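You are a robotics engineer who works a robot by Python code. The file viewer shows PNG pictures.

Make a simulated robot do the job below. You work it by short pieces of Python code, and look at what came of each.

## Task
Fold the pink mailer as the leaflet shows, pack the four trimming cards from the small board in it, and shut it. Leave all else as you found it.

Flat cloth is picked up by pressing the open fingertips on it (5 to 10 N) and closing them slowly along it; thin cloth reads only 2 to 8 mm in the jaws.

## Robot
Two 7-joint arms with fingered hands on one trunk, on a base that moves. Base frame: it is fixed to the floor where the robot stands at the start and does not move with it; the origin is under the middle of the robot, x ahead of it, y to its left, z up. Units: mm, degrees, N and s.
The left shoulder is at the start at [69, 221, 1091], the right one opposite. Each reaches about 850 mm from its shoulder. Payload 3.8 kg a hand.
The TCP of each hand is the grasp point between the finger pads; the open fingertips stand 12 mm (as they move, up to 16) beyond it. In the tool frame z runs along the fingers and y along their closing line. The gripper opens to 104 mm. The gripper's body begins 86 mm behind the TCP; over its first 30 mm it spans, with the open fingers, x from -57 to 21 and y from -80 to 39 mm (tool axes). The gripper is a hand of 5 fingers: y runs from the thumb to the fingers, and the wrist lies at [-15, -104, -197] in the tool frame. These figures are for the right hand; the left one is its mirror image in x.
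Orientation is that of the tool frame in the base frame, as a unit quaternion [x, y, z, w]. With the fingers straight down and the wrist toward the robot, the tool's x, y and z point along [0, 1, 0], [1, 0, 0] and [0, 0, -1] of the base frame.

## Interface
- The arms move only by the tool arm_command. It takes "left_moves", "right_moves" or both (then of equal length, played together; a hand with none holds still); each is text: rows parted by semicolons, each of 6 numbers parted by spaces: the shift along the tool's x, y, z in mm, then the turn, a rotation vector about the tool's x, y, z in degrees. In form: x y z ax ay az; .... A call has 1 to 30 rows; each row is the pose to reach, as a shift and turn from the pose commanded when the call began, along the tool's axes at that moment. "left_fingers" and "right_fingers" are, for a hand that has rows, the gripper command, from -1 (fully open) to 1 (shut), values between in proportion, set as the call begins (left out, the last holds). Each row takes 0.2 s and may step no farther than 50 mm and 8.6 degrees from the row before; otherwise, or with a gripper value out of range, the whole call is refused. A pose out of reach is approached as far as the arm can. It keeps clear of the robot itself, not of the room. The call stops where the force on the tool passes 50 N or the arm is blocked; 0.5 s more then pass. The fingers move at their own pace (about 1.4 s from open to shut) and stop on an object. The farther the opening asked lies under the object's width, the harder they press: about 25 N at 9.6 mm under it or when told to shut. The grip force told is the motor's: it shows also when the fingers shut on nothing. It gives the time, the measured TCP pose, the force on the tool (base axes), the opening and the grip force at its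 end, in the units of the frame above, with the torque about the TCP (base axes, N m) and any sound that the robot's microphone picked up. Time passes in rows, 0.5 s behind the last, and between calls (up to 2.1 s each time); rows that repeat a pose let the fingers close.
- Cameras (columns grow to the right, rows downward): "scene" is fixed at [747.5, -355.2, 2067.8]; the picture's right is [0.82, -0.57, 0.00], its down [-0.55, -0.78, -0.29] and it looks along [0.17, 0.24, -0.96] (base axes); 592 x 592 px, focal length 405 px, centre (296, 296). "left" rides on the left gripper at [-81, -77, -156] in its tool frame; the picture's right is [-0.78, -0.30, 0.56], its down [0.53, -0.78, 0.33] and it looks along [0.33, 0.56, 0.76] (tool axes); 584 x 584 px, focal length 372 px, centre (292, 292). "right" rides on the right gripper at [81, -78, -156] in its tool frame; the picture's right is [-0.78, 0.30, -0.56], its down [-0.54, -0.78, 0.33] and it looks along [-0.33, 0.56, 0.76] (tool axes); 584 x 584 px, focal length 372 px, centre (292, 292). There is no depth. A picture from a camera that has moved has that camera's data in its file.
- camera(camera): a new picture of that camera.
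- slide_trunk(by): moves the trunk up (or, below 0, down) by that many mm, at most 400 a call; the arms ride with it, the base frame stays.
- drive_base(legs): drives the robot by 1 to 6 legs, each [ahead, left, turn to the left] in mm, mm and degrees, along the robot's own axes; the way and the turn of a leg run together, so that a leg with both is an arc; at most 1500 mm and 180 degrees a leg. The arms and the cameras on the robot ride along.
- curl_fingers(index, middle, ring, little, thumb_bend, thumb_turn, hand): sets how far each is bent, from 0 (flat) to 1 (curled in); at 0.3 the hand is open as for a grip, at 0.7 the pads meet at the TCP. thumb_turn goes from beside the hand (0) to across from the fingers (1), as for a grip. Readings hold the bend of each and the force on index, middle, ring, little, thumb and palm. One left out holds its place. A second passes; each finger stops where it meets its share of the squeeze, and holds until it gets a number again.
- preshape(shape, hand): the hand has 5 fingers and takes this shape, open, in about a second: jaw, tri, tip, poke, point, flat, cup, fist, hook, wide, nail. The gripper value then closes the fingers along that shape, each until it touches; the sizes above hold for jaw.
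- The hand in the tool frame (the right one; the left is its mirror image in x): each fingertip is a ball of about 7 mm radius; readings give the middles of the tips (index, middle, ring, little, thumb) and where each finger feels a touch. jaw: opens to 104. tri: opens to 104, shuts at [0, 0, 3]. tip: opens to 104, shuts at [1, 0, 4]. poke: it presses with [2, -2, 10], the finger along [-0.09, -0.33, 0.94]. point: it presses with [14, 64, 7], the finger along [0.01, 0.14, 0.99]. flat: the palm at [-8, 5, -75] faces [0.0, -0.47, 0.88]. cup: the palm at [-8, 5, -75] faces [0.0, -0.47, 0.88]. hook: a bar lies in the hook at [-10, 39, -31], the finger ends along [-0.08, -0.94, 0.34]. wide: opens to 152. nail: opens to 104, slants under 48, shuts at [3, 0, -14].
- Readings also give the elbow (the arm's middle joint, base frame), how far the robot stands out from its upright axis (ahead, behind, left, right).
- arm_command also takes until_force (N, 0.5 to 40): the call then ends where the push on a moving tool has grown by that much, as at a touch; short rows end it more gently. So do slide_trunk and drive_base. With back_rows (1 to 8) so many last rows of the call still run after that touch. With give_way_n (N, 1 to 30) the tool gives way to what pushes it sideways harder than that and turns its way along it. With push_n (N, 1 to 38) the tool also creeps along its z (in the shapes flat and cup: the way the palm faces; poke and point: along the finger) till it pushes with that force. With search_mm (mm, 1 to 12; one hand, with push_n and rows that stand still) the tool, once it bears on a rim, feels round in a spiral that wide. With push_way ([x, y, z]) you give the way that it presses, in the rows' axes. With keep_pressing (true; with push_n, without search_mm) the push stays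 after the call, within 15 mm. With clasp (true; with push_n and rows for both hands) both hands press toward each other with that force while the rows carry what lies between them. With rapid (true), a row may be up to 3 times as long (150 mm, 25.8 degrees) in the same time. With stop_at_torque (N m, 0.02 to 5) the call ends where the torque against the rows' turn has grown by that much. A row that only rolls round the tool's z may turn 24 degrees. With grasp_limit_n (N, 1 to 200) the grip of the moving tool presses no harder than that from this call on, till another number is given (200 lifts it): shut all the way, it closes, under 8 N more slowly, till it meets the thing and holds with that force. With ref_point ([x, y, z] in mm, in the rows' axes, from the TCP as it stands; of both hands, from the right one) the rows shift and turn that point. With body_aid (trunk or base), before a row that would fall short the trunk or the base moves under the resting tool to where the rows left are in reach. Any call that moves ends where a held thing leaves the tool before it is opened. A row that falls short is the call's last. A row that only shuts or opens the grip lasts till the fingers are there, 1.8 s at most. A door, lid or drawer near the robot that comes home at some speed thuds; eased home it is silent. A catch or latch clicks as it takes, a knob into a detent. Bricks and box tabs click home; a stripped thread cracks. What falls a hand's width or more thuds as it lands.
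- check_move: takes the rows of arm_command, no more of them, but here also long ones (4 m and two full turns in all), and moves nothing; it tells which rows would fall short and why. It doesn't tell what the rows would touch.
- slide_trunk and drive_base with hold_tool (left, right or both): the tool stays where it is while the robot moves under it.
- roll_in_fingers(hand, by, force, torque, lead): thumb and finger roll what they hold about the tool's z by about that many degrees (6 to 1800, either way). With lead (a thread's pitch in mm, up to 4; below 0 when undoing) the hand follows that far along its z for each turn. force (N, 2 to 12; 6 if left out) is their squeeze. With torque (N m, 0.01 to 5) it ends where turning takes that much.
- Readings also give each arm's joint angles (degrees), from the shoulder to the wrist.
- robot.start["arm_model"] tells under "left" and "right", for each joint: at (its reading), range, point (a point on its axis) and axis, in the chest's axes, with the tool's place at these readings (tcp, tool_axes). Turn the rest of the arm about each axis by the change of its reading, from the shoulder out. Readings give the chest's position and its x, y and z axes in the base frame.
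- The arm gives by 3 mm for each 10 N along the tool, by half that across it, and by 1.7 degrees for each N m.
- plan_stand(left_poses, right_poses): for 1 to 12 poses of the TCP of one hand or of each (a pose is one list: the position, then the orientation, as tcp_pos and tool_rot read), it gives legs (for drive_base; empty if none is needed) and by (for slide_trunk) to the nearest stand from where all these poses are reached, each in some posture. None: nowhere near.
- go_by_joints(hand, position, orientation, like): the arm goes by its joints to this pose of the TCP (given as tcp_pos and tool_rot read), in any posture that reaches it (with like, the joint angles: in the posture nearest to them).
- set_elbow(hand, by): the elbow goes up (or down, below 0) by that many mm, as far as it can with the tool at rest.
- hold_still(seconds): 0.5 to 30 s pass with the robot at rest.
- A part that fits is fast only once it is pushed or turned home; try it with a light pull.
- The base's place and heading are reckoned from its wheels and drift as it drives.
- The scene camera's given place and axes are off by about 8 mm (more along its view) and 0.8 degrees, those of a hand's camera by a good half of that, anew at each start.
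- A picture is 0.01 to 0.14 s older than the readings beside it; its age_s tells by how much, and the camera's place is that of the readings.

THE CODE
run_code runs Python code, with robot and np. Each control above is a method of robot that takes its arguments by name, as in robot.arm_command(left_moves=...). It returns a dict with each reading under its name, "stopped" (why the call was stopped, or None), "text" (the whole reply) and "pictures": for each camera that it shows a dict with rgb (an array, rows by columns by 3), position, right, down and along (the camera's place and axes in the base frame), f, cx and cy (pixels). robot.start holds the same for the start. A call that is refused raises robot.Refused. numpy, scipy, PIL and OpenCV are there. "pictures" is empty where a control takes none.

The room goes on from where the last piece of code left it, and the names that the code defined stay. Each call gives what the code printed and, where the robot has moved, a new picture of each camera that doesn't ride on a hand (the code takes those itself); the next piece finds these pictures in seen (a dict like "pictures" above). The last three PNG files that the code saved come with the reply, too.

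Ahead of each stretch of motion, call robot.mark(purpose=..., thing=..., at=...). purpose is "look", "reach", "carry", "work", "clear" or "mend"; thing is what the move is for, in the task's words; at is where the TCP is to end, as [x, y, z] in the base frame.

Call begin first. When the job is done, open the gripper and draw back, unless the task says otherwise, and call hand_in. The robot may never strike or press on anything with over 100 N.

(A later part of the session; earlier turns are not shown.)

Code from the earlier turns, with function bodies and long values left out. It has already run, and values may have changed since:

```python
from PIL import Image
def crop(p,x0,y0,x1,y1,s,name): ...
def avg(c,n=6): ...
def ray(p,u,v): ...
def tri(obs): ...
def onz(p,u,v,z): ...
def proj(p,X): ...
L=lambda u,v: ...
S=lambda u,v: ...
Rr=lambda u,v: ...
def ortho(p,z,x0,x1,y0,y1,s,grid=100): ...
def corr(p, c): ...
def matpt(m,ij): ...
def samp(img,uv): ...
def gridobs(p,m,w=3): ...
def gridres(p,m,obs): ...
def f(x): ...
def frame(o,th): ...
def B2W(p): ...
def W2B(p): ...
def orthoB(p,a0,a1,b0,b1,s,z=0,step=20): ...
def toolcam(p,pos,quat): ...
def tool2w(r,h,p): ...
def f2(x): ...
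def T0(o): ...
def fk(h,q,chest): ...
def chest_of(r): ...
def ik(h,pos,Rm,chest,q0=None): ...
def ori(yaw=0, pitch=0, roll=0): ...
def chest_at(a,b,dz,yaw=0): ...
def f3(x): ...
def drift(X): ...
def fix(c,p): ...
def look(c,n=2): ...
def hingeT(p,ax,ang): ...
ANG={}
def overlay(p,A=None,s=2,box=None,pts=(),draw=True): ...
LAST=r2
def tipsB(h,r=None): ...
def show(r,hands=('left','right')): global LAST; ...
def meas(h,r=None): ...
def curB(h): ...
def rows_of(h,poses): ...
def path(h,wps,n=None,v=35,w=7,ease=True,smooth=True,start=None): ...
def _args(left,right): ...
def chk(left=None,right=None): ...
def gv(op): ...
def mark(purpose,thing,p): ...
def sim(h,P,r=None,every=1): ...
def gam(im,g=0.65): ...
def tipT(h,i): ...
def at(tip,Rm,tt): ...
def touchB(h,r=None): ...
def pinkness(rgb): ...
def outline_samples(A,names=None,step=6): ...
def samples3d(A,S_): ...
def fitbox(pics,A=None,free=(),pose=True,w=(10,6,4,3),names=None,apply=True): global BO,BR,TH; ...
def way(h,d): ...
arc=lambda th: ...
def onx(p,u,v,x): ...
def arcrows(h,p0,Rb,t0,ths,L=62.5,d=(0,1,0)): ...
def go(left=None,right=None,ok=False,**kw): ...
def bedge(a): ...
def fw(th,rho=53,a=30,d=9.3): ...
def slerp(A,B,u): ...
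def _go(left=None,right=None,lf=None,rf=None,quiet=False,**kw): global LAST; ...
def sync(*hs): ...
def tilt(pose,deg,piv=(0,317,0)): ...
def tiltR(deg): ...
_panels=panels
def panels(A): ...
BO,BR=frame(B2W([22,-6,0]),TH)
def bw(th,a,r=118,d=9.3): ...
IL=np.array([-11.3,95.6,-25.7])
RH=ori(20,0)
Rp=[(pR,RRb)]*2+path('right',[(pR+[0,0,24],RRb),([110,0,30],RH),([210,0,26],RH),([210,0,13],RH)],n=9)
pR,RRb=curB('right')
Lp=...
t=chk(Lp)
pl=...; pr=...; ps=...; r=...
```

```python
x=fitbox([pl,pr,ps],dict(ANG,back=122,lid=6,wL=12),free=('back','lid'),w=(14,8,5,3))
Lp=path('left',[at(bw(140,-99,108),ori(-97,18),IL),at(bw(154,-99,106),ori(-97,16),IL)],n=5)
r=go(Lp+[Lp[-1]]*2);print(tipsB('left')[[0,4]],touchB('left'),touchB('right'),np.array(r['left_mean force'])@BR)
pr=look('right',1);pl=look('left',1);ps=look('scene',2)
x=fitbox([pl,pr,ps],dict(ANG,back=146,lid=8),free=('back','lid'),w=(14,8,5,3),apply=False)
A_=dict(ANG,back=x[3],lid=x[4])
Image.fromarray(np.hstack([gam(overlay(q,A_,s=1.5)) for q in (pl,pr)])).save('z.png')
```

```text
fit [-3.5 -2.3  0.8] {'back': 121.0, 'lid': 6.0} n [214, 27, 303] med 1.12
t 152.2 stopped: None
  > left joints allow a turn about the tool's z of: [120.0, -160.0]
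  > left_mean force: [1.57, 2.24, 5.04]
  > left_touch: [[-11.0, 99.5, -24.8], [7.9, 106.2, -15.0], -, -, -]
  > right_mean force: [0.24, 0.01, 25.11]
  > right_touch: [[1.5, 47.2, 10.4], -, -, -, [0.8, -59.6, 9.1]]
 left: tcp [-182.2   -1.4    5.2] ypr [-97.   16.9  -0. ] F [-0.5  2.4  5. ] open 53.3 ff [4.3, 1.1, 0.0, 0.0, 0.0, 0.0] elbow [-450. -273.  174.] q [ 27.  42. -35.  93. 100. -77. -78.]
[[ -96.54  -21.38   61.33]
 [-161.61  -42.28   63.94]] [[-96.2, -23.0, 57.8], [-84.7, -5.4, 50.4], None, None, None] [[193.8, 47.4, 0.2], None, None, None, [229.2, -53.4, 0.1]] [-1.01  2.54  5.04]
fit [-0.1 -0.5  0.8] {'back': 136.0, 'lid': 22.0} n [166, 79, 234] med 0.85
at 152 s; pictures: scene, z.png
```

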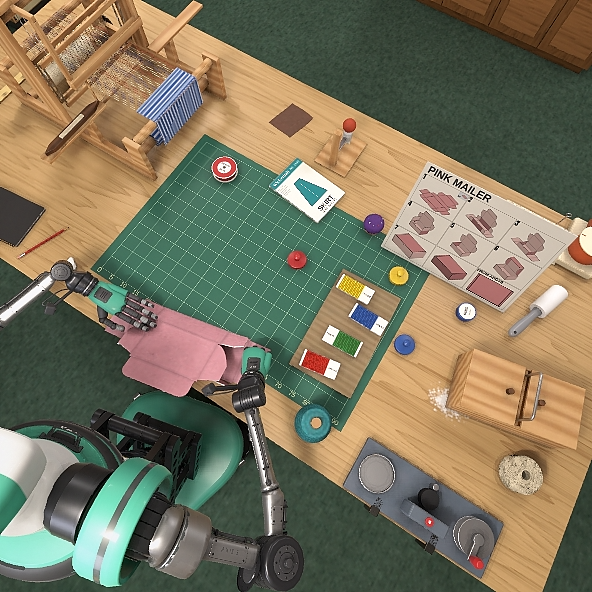

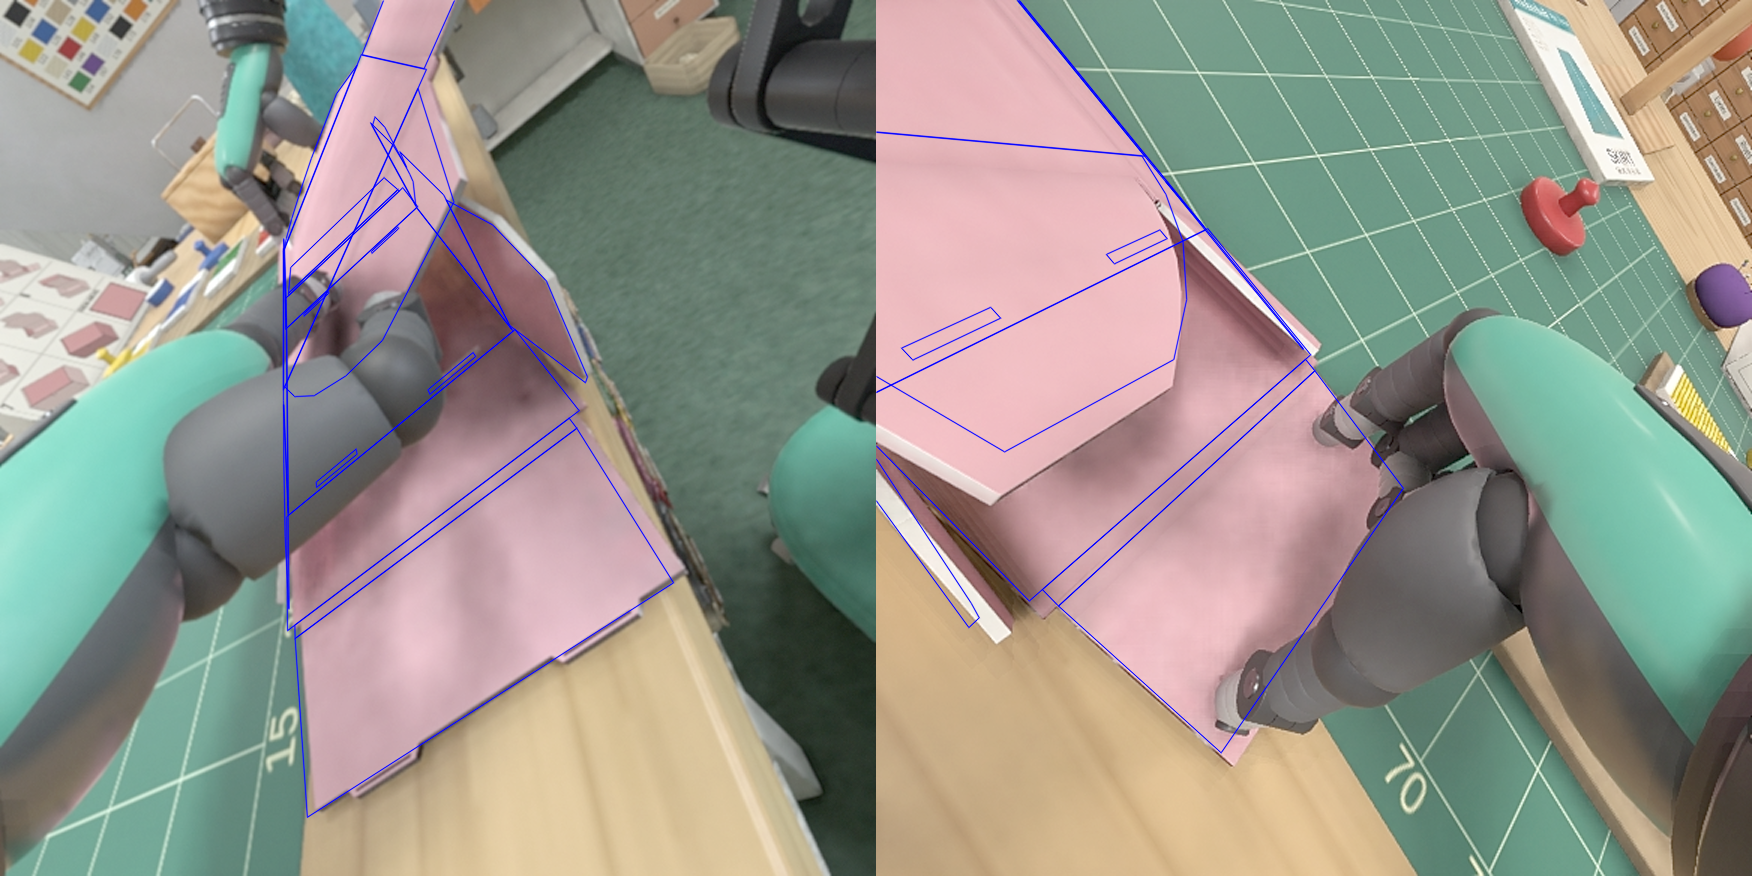

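```python
Rm=ori(-97,14)
Lp=path('left',[at([-97,-8,63],Rm,IL),at([-92,11,53],Rm,IL)],n=3)
r=go(Lp,quiet=True)
Lp=path('left',[at([-92,4,33],Rm,IL)],n=4,ease=False)
r=go(Lp,until_force=9);print(tipsB('left')[[0,1,4]],touchB('left'),touchB('right'))
pr=look('right',1);pl=look('left',1);ps=look('scene',2)
x=fitbox([pl,pr,ps],dict(ANG,back=145,lid=8,wL=10),free=('back','lid'),w=(14,8,5,3),apply=False)
A_=dict(ANG,back=x[3],lid=x[4])
Image.fromarray(np.hstack([gam(overlay(q,A_,s=1.3)) for q in (pl,pr)])).save('z.png')
```

```text
t 155.9 stopped: stopped in row 4 (left hand): the force on the tool changed by as much as was asked; the commanded pose now lies on the row's line, as far along as the tool got
  > left joints allow a turn about the tool's z of: [110.0, -170.0]
  > stopped in row 4 (left hand): the force on the tool changed by as much as was asked; the commanded pose now lies on the row's line, as far along as the tool got
  > left_touch: [[-12.8, 99.6, -26.1], [7.0, 102.5, -11.0], -, -, -]
  > right_touch: [[1.1, 46.6, 9.3], -, -, -, [1.4, -60.2, 8.8]]
 left: tcp [-176.1   30.1   -5.9] ypr [-96.8  16.9   0.1] F [-0.3  1.6  4. ] open 53.0 ff [4.3, 0.4, 0.1, 0.0, 0.1, 0.1] elbow [-428. -246.  168.] q [ 32.  37. -36.  84.  98. -79. -81.]
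[[ -90.29    8.76   52.2 ]
 [ -81.89   30.22   39.66]
 [-155.05  -12.33   51.99]] [[-90.5, 7.0, 48.0], [-81.0, 25.8, 34.4], None, None, None] [[194.6, 46.7, 1.2], None, None, None, [229.0, -54.4, 0.5]]
fit [-0.3 -1.   0.7] {'back': 135.0, 'lid': 15.0} n [95, 86, 249] med 0.74
at 156 s; pictures: scene, z.png
```

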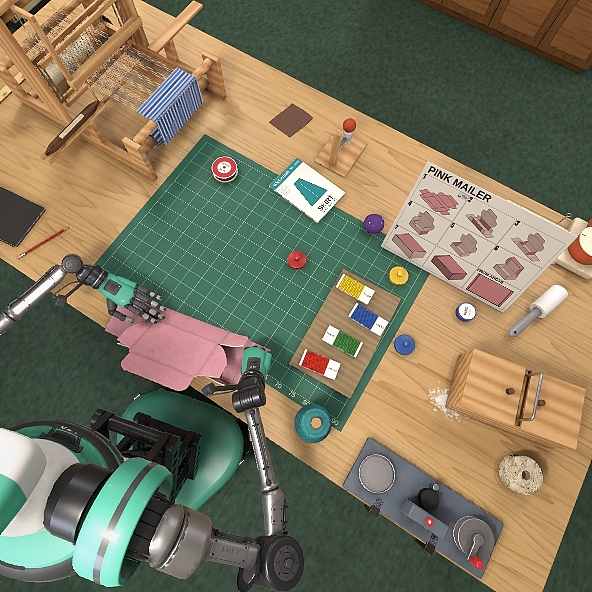

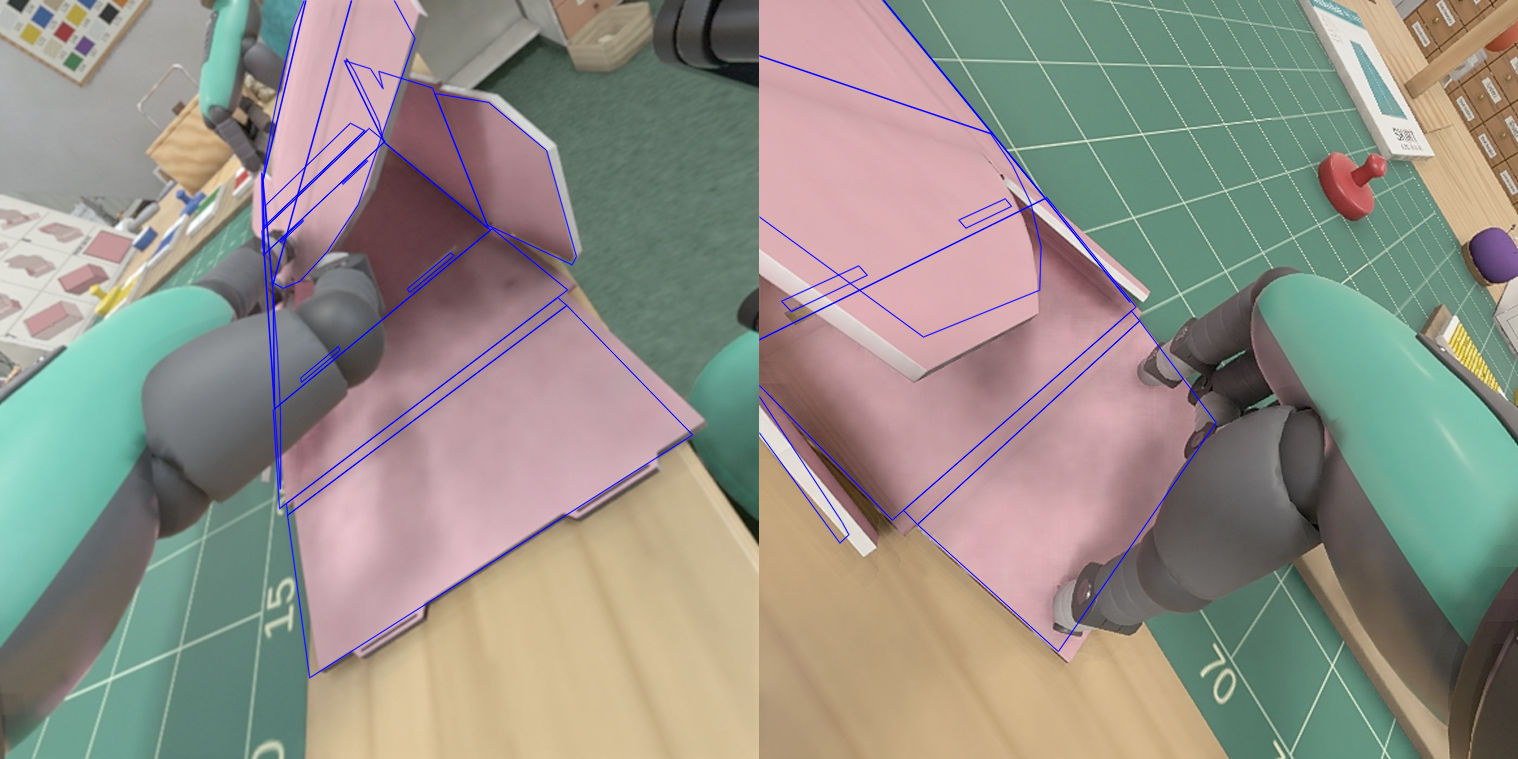

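```python
import inspect
show(LAST)
print(tipsB('left').round(1), tipsB('right').round(1))
print(touchB('left'),touchB('right'))
print(curB('left')[0], curB('right')[0])
pl=look('left');pr=look('right');ps=look('scene')
from PIL import Image
Image.fromarray(np.hstack([overlay(pl,s=1.5,draw=False),overlay(pr,s=1.5,draw=False)])).save('a.png')
Image.fromarray(overlay(ps,s=3,draw=False)).save('b.png')
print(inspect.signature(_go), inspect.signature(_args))
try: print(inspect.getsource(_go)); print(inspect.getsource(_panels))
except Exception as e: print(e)
```

```text
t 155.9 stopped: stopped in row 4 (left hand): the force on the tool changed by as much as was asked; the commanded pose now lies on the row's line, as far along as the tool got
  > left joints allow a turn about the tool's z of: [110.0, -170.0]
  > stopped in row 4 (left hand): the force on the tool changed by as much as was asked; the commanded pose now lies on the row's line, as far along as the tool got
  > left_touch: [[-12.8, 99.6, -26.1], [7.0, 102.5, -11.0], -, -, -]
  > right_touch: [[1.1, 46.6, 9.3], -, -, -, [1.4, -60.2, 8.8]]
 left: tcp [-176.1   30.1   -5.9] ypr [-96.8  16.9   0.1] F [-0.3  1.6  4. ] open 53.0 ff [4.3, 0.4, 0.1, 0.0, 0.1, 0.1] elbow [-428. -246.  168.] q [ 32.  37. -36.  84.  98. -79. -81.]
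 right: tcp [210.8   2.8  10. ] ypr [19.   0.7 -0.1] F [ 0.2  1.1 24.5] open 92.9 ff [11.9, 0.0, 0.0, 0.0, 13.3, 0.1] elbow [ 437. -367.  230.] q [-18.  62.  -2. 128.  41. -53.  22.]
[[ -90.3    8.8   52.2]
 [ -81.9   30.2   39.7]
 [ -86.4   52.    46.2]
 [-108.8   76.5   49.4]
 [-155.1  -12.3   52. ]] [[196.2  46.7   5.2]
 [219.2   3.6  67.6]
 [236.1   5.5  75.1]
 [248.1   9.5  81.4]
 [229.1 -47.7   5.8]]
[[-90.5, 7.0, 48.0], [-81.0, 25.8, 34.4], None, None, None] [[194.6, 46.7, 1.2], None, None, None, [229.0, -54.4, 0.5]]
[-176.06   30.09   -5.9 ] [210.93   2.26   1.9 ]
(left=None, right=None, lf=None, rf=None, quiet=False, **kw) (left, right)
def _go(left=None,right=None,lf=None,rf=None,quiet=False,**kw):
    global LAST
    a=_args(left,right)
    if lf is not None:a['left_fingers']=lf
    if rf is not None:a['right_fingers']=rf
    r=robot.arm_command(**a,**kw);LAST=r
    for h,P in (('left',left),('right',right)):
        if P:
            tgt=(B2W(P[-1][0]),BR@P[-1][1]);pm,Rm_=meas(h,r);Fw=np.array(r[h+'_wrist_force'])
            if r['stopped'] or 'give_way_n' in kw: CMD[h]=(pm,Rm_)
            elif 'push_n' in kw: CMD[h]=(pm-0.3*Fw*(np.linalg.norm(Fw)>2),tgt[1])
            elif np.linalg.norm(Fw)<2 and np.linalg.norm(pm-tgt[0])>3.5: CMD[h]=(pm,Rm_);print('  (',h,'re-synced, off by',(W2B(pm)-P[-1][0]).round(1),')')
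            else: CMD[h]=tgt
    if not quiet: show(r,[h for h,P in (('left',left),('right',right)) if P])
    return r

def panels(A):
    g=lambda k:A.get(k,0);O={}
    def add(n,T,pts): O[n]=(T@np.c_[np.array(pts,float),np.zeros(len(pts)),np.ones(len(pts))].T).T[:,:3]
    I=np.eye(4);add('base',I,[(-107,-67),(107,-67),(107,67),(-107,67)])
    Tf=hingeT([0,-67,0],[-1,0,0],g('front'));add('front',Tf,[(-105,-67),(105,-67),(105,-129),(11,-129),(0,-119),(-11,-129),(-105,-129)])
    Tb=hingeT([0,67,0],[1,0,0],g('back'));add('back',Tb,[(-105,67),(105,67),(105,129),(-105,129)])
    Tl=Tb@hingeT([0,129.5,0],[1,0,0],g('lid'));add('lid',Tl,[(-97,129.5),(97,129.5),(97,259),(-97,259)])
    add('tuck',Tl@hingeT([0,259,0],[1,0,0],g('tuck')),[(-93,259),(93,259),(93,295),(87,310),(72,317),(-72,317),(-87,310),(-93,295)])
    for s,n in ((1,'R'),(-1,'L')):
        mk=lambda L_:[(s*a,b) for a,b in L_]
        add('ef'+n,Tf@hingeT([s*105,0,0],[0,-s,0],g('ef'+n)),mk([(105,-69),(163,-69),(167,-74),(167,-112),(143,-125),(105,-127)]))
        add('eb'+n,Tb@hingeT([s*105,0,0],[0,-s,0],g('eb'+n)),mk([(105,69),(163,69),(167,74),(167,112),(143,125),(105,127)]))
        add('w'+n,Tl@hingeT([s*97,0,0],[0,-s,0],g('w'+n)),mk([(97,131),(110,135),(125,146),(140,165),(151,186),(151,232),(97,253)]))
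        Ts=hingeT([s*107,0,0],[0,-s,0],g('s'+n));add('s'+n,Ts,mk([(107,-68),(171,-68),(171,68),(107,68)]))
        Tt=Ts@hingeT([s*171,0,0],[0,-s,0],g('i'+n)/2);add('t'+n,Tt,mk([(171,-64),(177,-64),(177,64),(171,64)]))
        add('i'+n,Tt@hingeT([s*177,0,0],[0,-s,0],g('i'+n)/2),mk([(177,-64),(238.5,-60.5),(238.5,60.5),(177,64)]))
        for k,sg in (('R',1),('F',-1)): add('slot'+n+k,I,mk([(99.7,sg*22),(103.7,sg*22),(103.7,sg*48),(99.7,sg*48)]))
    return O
at 156 s; pictures: a.png, b.png
```

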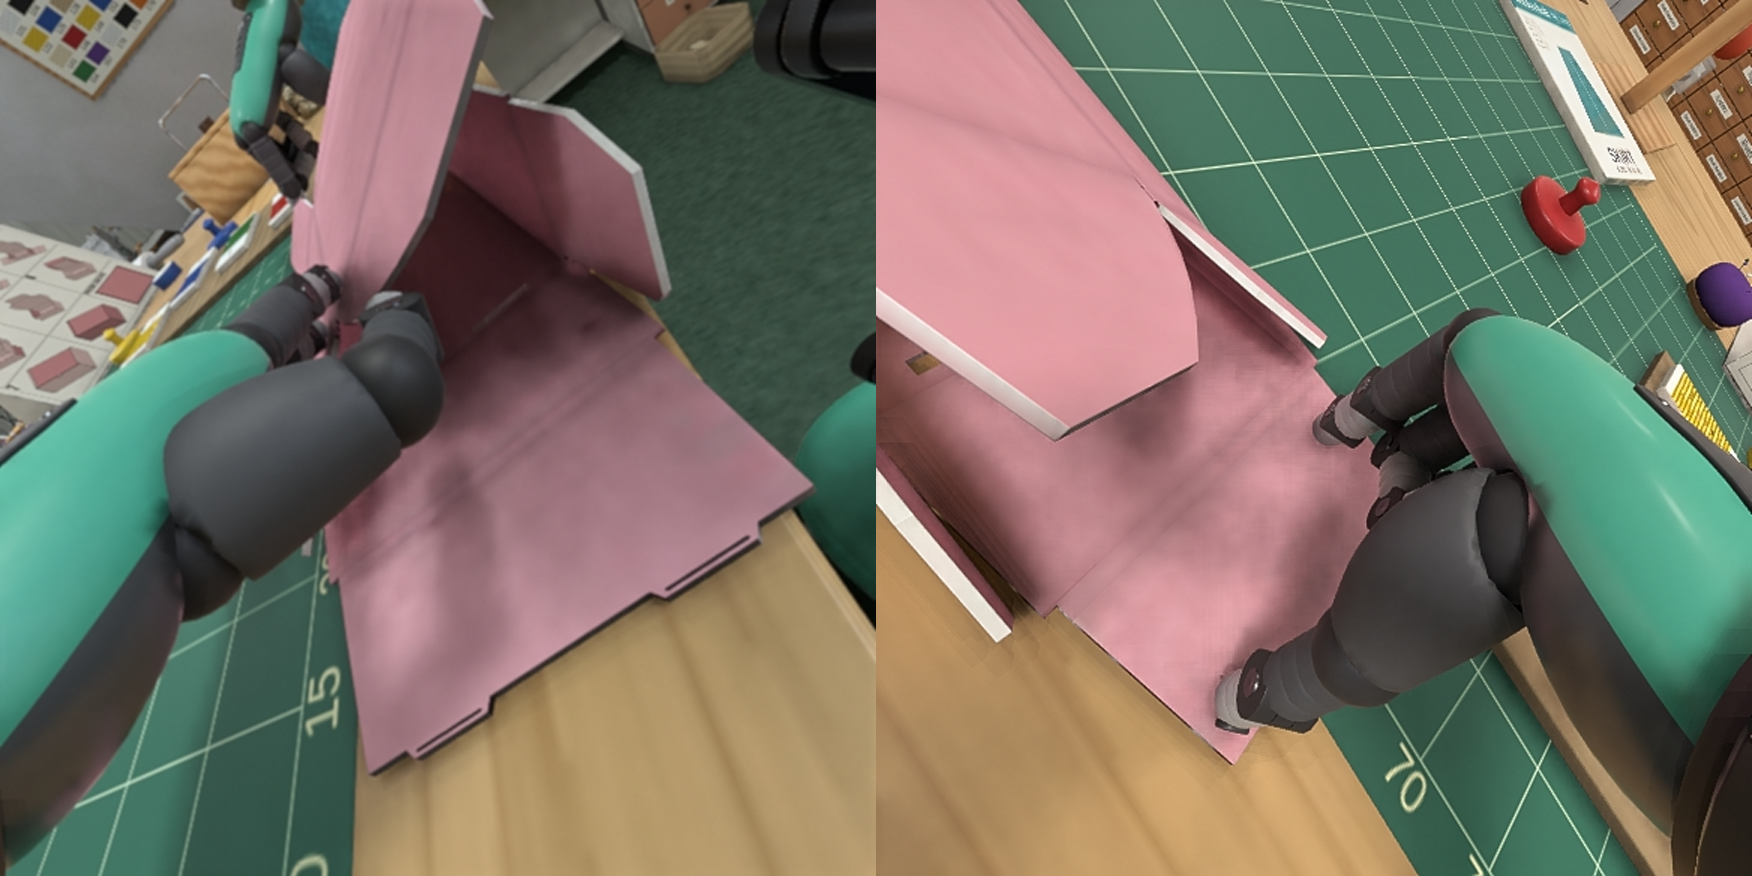

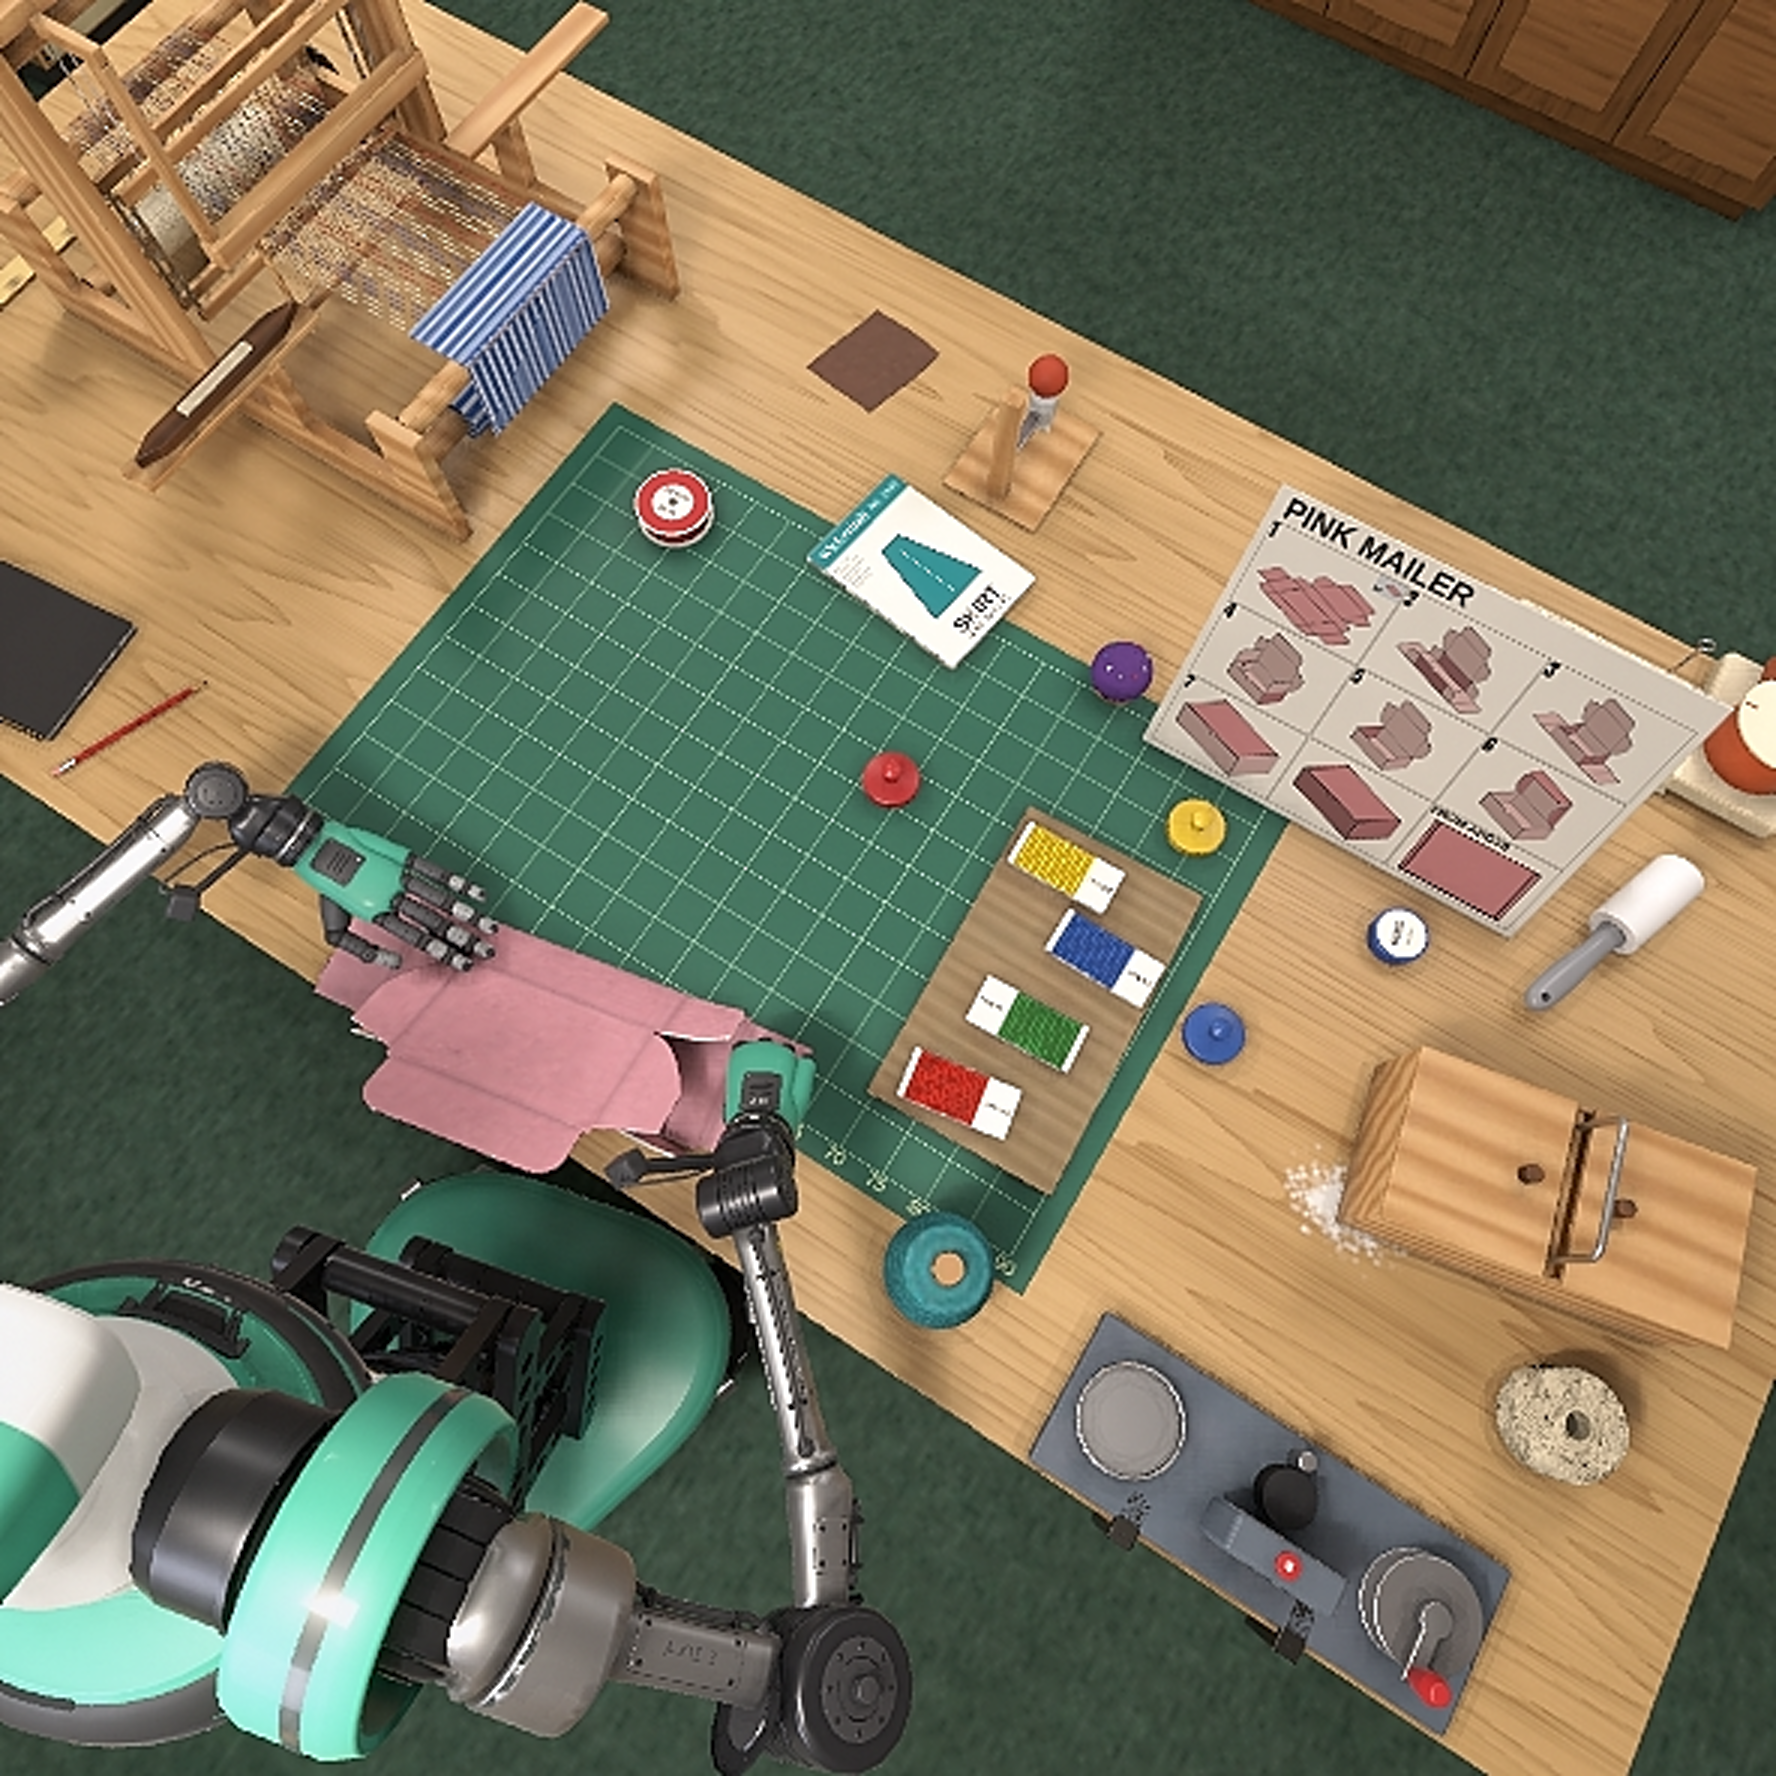

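```python
IP={'left':np.array([-14,63,0.]),'right':np.array([14,63,0.])}
R1=curB('left')[1]
wps=[at(bw(t,-90,78),R1,IL) for t in (130,112,95,80)]
wps+=[at(bw(68,-100,78),ori(-95,10),IL)]
Rq=ori(-90,-8)
wps+=[at([-168,116,48],Rq,IP['left'])]
P=path('left',wps,v=28,w=6)
print(len(P)); 
for p,Rm in P: print((p+Rm@IL).round(), p.round(), (p+Rm@np.array([-38,40,-46])).round())
chk(P,None); sim('left',P,every=3)
```

```text
10
[-90.  19.  61.] [-173.   40.    9.] [-152.   -0.   65.]
[-90.  34.  72.] [-172.   56.   19.] [-152.   15.   75.]
[-90.  55.  77.] [-172.   76.   25.] [-152.   36.   81.]
[-90.  80.  77.] [-172.  101.   25.] [-152.   60.   80.]
[-92.  98.  72.] [-176.  118.   24.] [-153.   77.   78.]
[-102.  106.   68.] [-191.  125.   28.] [-162.   84.   80.]
[-110.  111.   66.] [-202.  127.   34.] [-168.   87.   82.]
[-117.  114.   66.] [-213.  129.   41.] [-174.   90.   86.]
[-125.  117.   67.] [-222.  130.   48.] [-179.   91.   91.]
[-132.  119.   69.] [-230.  130.   57.] [-184.   92.   97.]
check: every row is in reach
left fingertips at the last pose, as now bent (base frame): [[675.0, 192.0, 950.0], [693.0, 204.0, 936.0], [709.0, 219.0, 945.0], [716.0, 249.0, 959.0], [620.0, 224.0, 978.0]]
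1 [-173.   40.    9.] 0.0 [ 34.  36. -36.  83.  98. -80. -79.] elbow [-427. -240.  173.] d 503
4 [-172.  101.   25.] 0.0 [ 46.  28. -38.  66.  97. -84. -83.] elbow [-393. -188.  192.] d 553
7 [-202.  127.   34.] 0.0 [ 53.  29. -43.  65.  88. -85. -76.] elbow [-395. -171.  216.] d 555
10 [-230.  130.   57.] 0.0 [ 57.  32. -47.  71.  81. -87. -66.] elbow [-408. -167.  234.] d 539
at 156 s; pictures: scene
```

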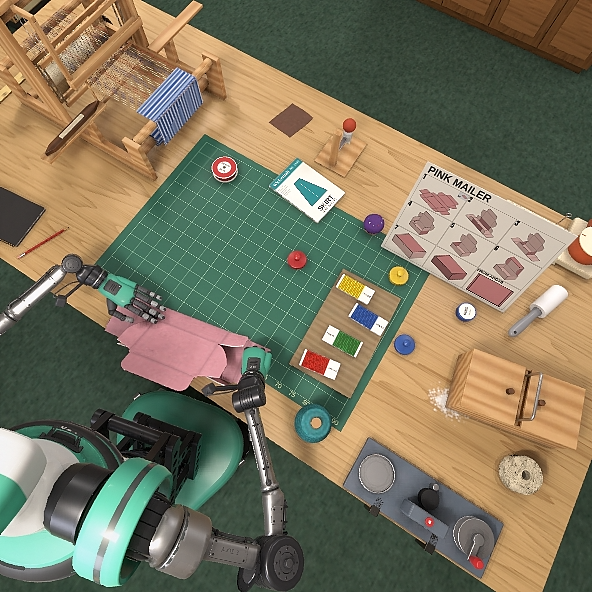

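```python
mark('reach','back left ear',P[-1][0])
r=go(P,None)
pl=look('left');pr=look('right');ps=look('scene')
A=dict(ANG);A.update(back=72,lid=0,wL=0)
fitbox([pl,pr,ps],A,free=('back','lid','wL','ebL','ebR','front'),w=(14,10,6,4,3))
Image.fromarray(np.hstack([overlay(pl,s=1.6),overlay(pr,s=1.6)])).save('a.png')
Image.fromarray(overlay(ps,s=5,box=(60,240,320,420))).save('b.png')
```

```text
t 159.0 stopped: None
  > left joints allow a turn about the tool's z of: [60.0, -150.0]
  > right_touch: [[1.5, 47.9, 9.7], -, -, -, [0.7, -59.6, 8.6]]
 left: tcp [-229.6  129.4   53.5] ypr [-90.   -9.2   0.2] F [ 0.1 -0.4  0. ] open 50.5 ff [0.0, 0.0, 0.0, 0.1, 0.0, 0.1] elbow [-403. -166.  232.] q [ 56.  31. -46.  71.  79. -87. -66.]
fit [ 1.1 -2.8 -0.5] {'back': 74.0, 'lid': -6.0, 'wL': -25.0, 'ebL': 4.0, 'ebR': -5.0, 'front': 79.0} n [45, 42, 328] med 1.41
at 159 s; pictures: scene, a.png, b.png
```

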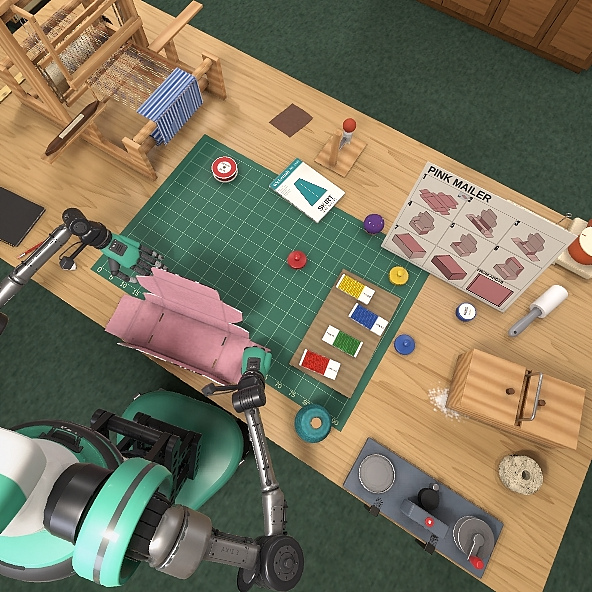

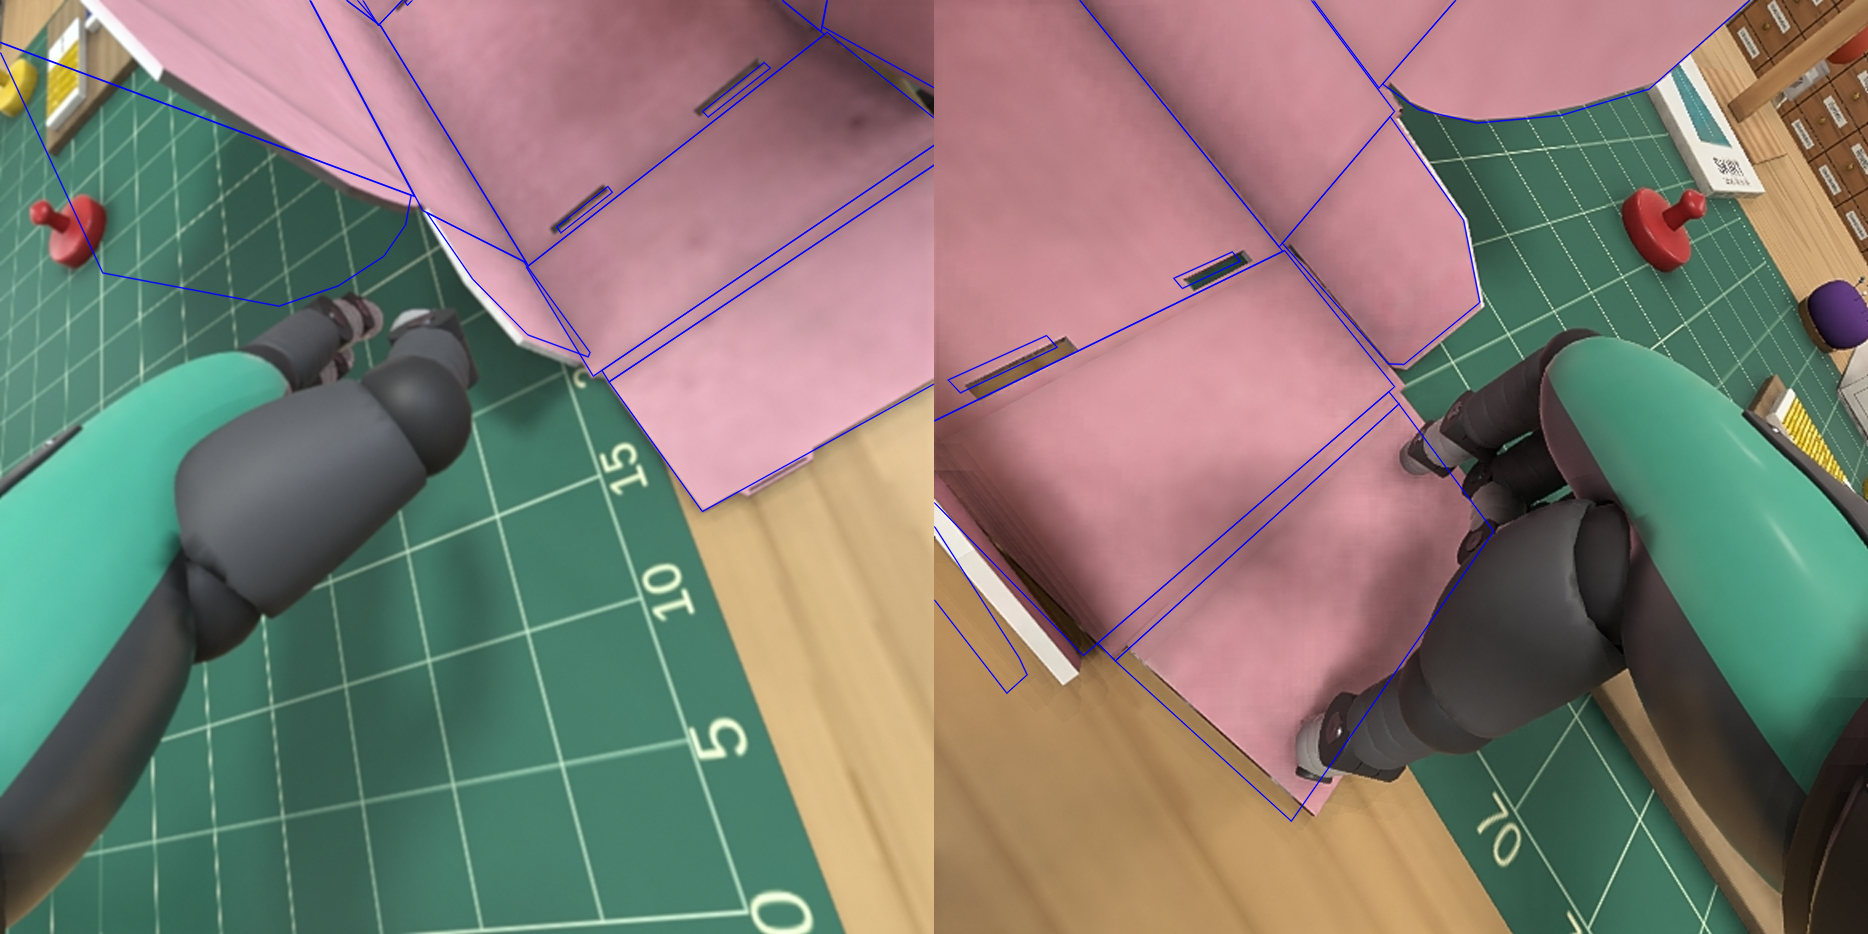

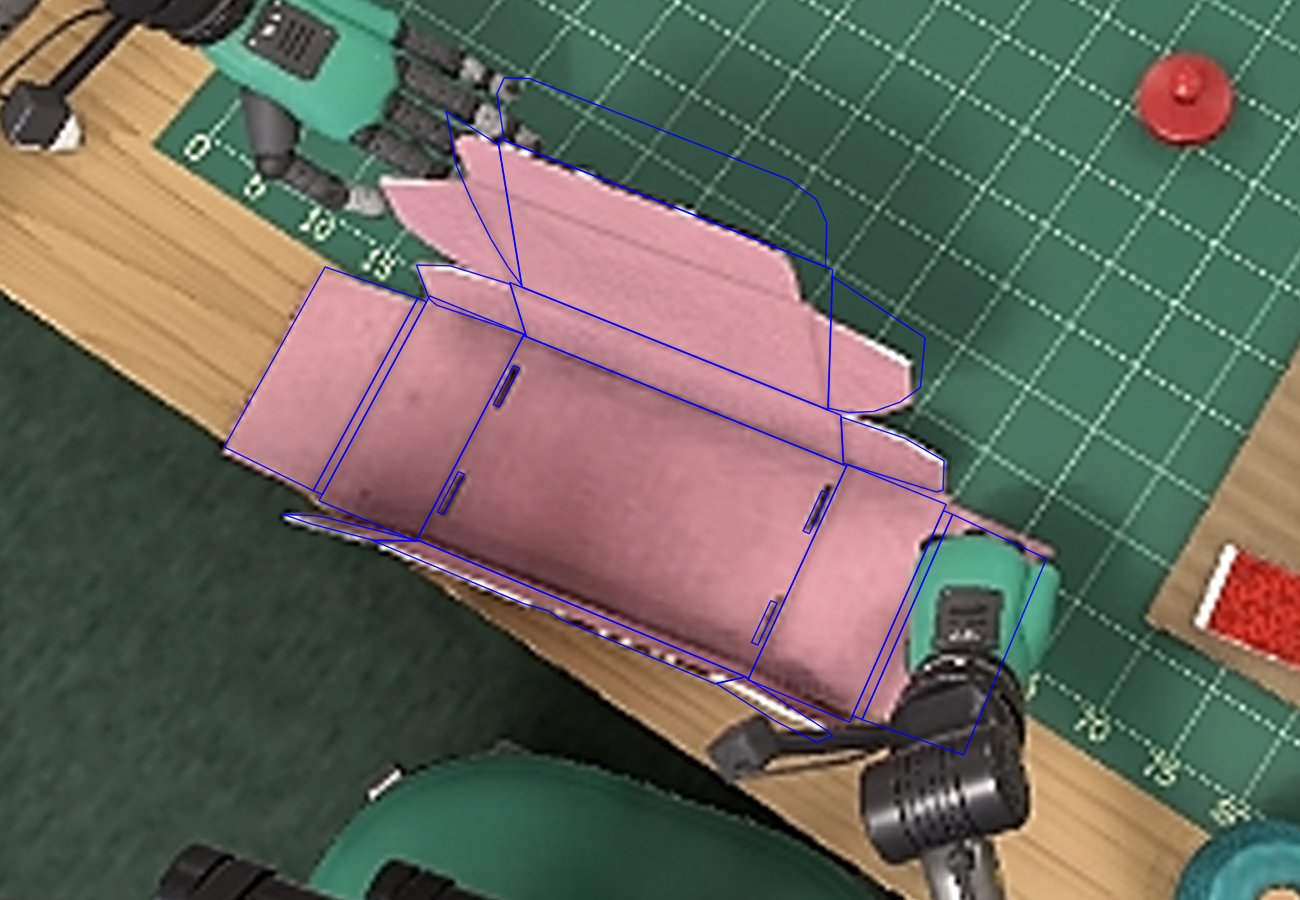

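```python
A=dict(ANG);A.update(back=74,lid=7,wL=3,efL=-2,efR=-2,ebL=0,ebR=0,wR=0)
fitbox([pl,pr,ps],A,free=('back','lid','wL','wR','ebL','ebR','front','efL','efR'),w=(14,10,6,4,3))
Image.fromarray(np.hstack([overlay(pl,s=1.6),overlay(pr,s=1.6)])).save('a.png')
Image.fromarray(overlay(ps,s=5,box=(60,240,320,420))).save('b.png')
print(tipsB('right').round(1),[bedge(a) for a in (-238,-171,-107,0,107)])
```

```text
fit [ 0.  -1.3 -0.2] {'back': 72.0, 'lid': 7.0, 'wL': 16.0, 'wR': -5.0, 'ebL': -9.0, 'ebR': -5.0, 'front': 81.0, 'efL': 2.0, 'efR': 1.0} n [52, 49, 361] med 1.24
[[194.3  53.4   5.3]
 [218.   10.6  67.6]
 [234.9  12.6  75. ]
 [246.9  16.8  81.3]
 [228.5 -40.6   5.7]] [np.float64(-58.54745477915557), np.float64(-70.31609936527275), np.float64(-81.55778971619065), np.float64(-100.35249077163152), np.float64(-119.14719182707239)]
at 159 s; pictures: a.png, b.png
```

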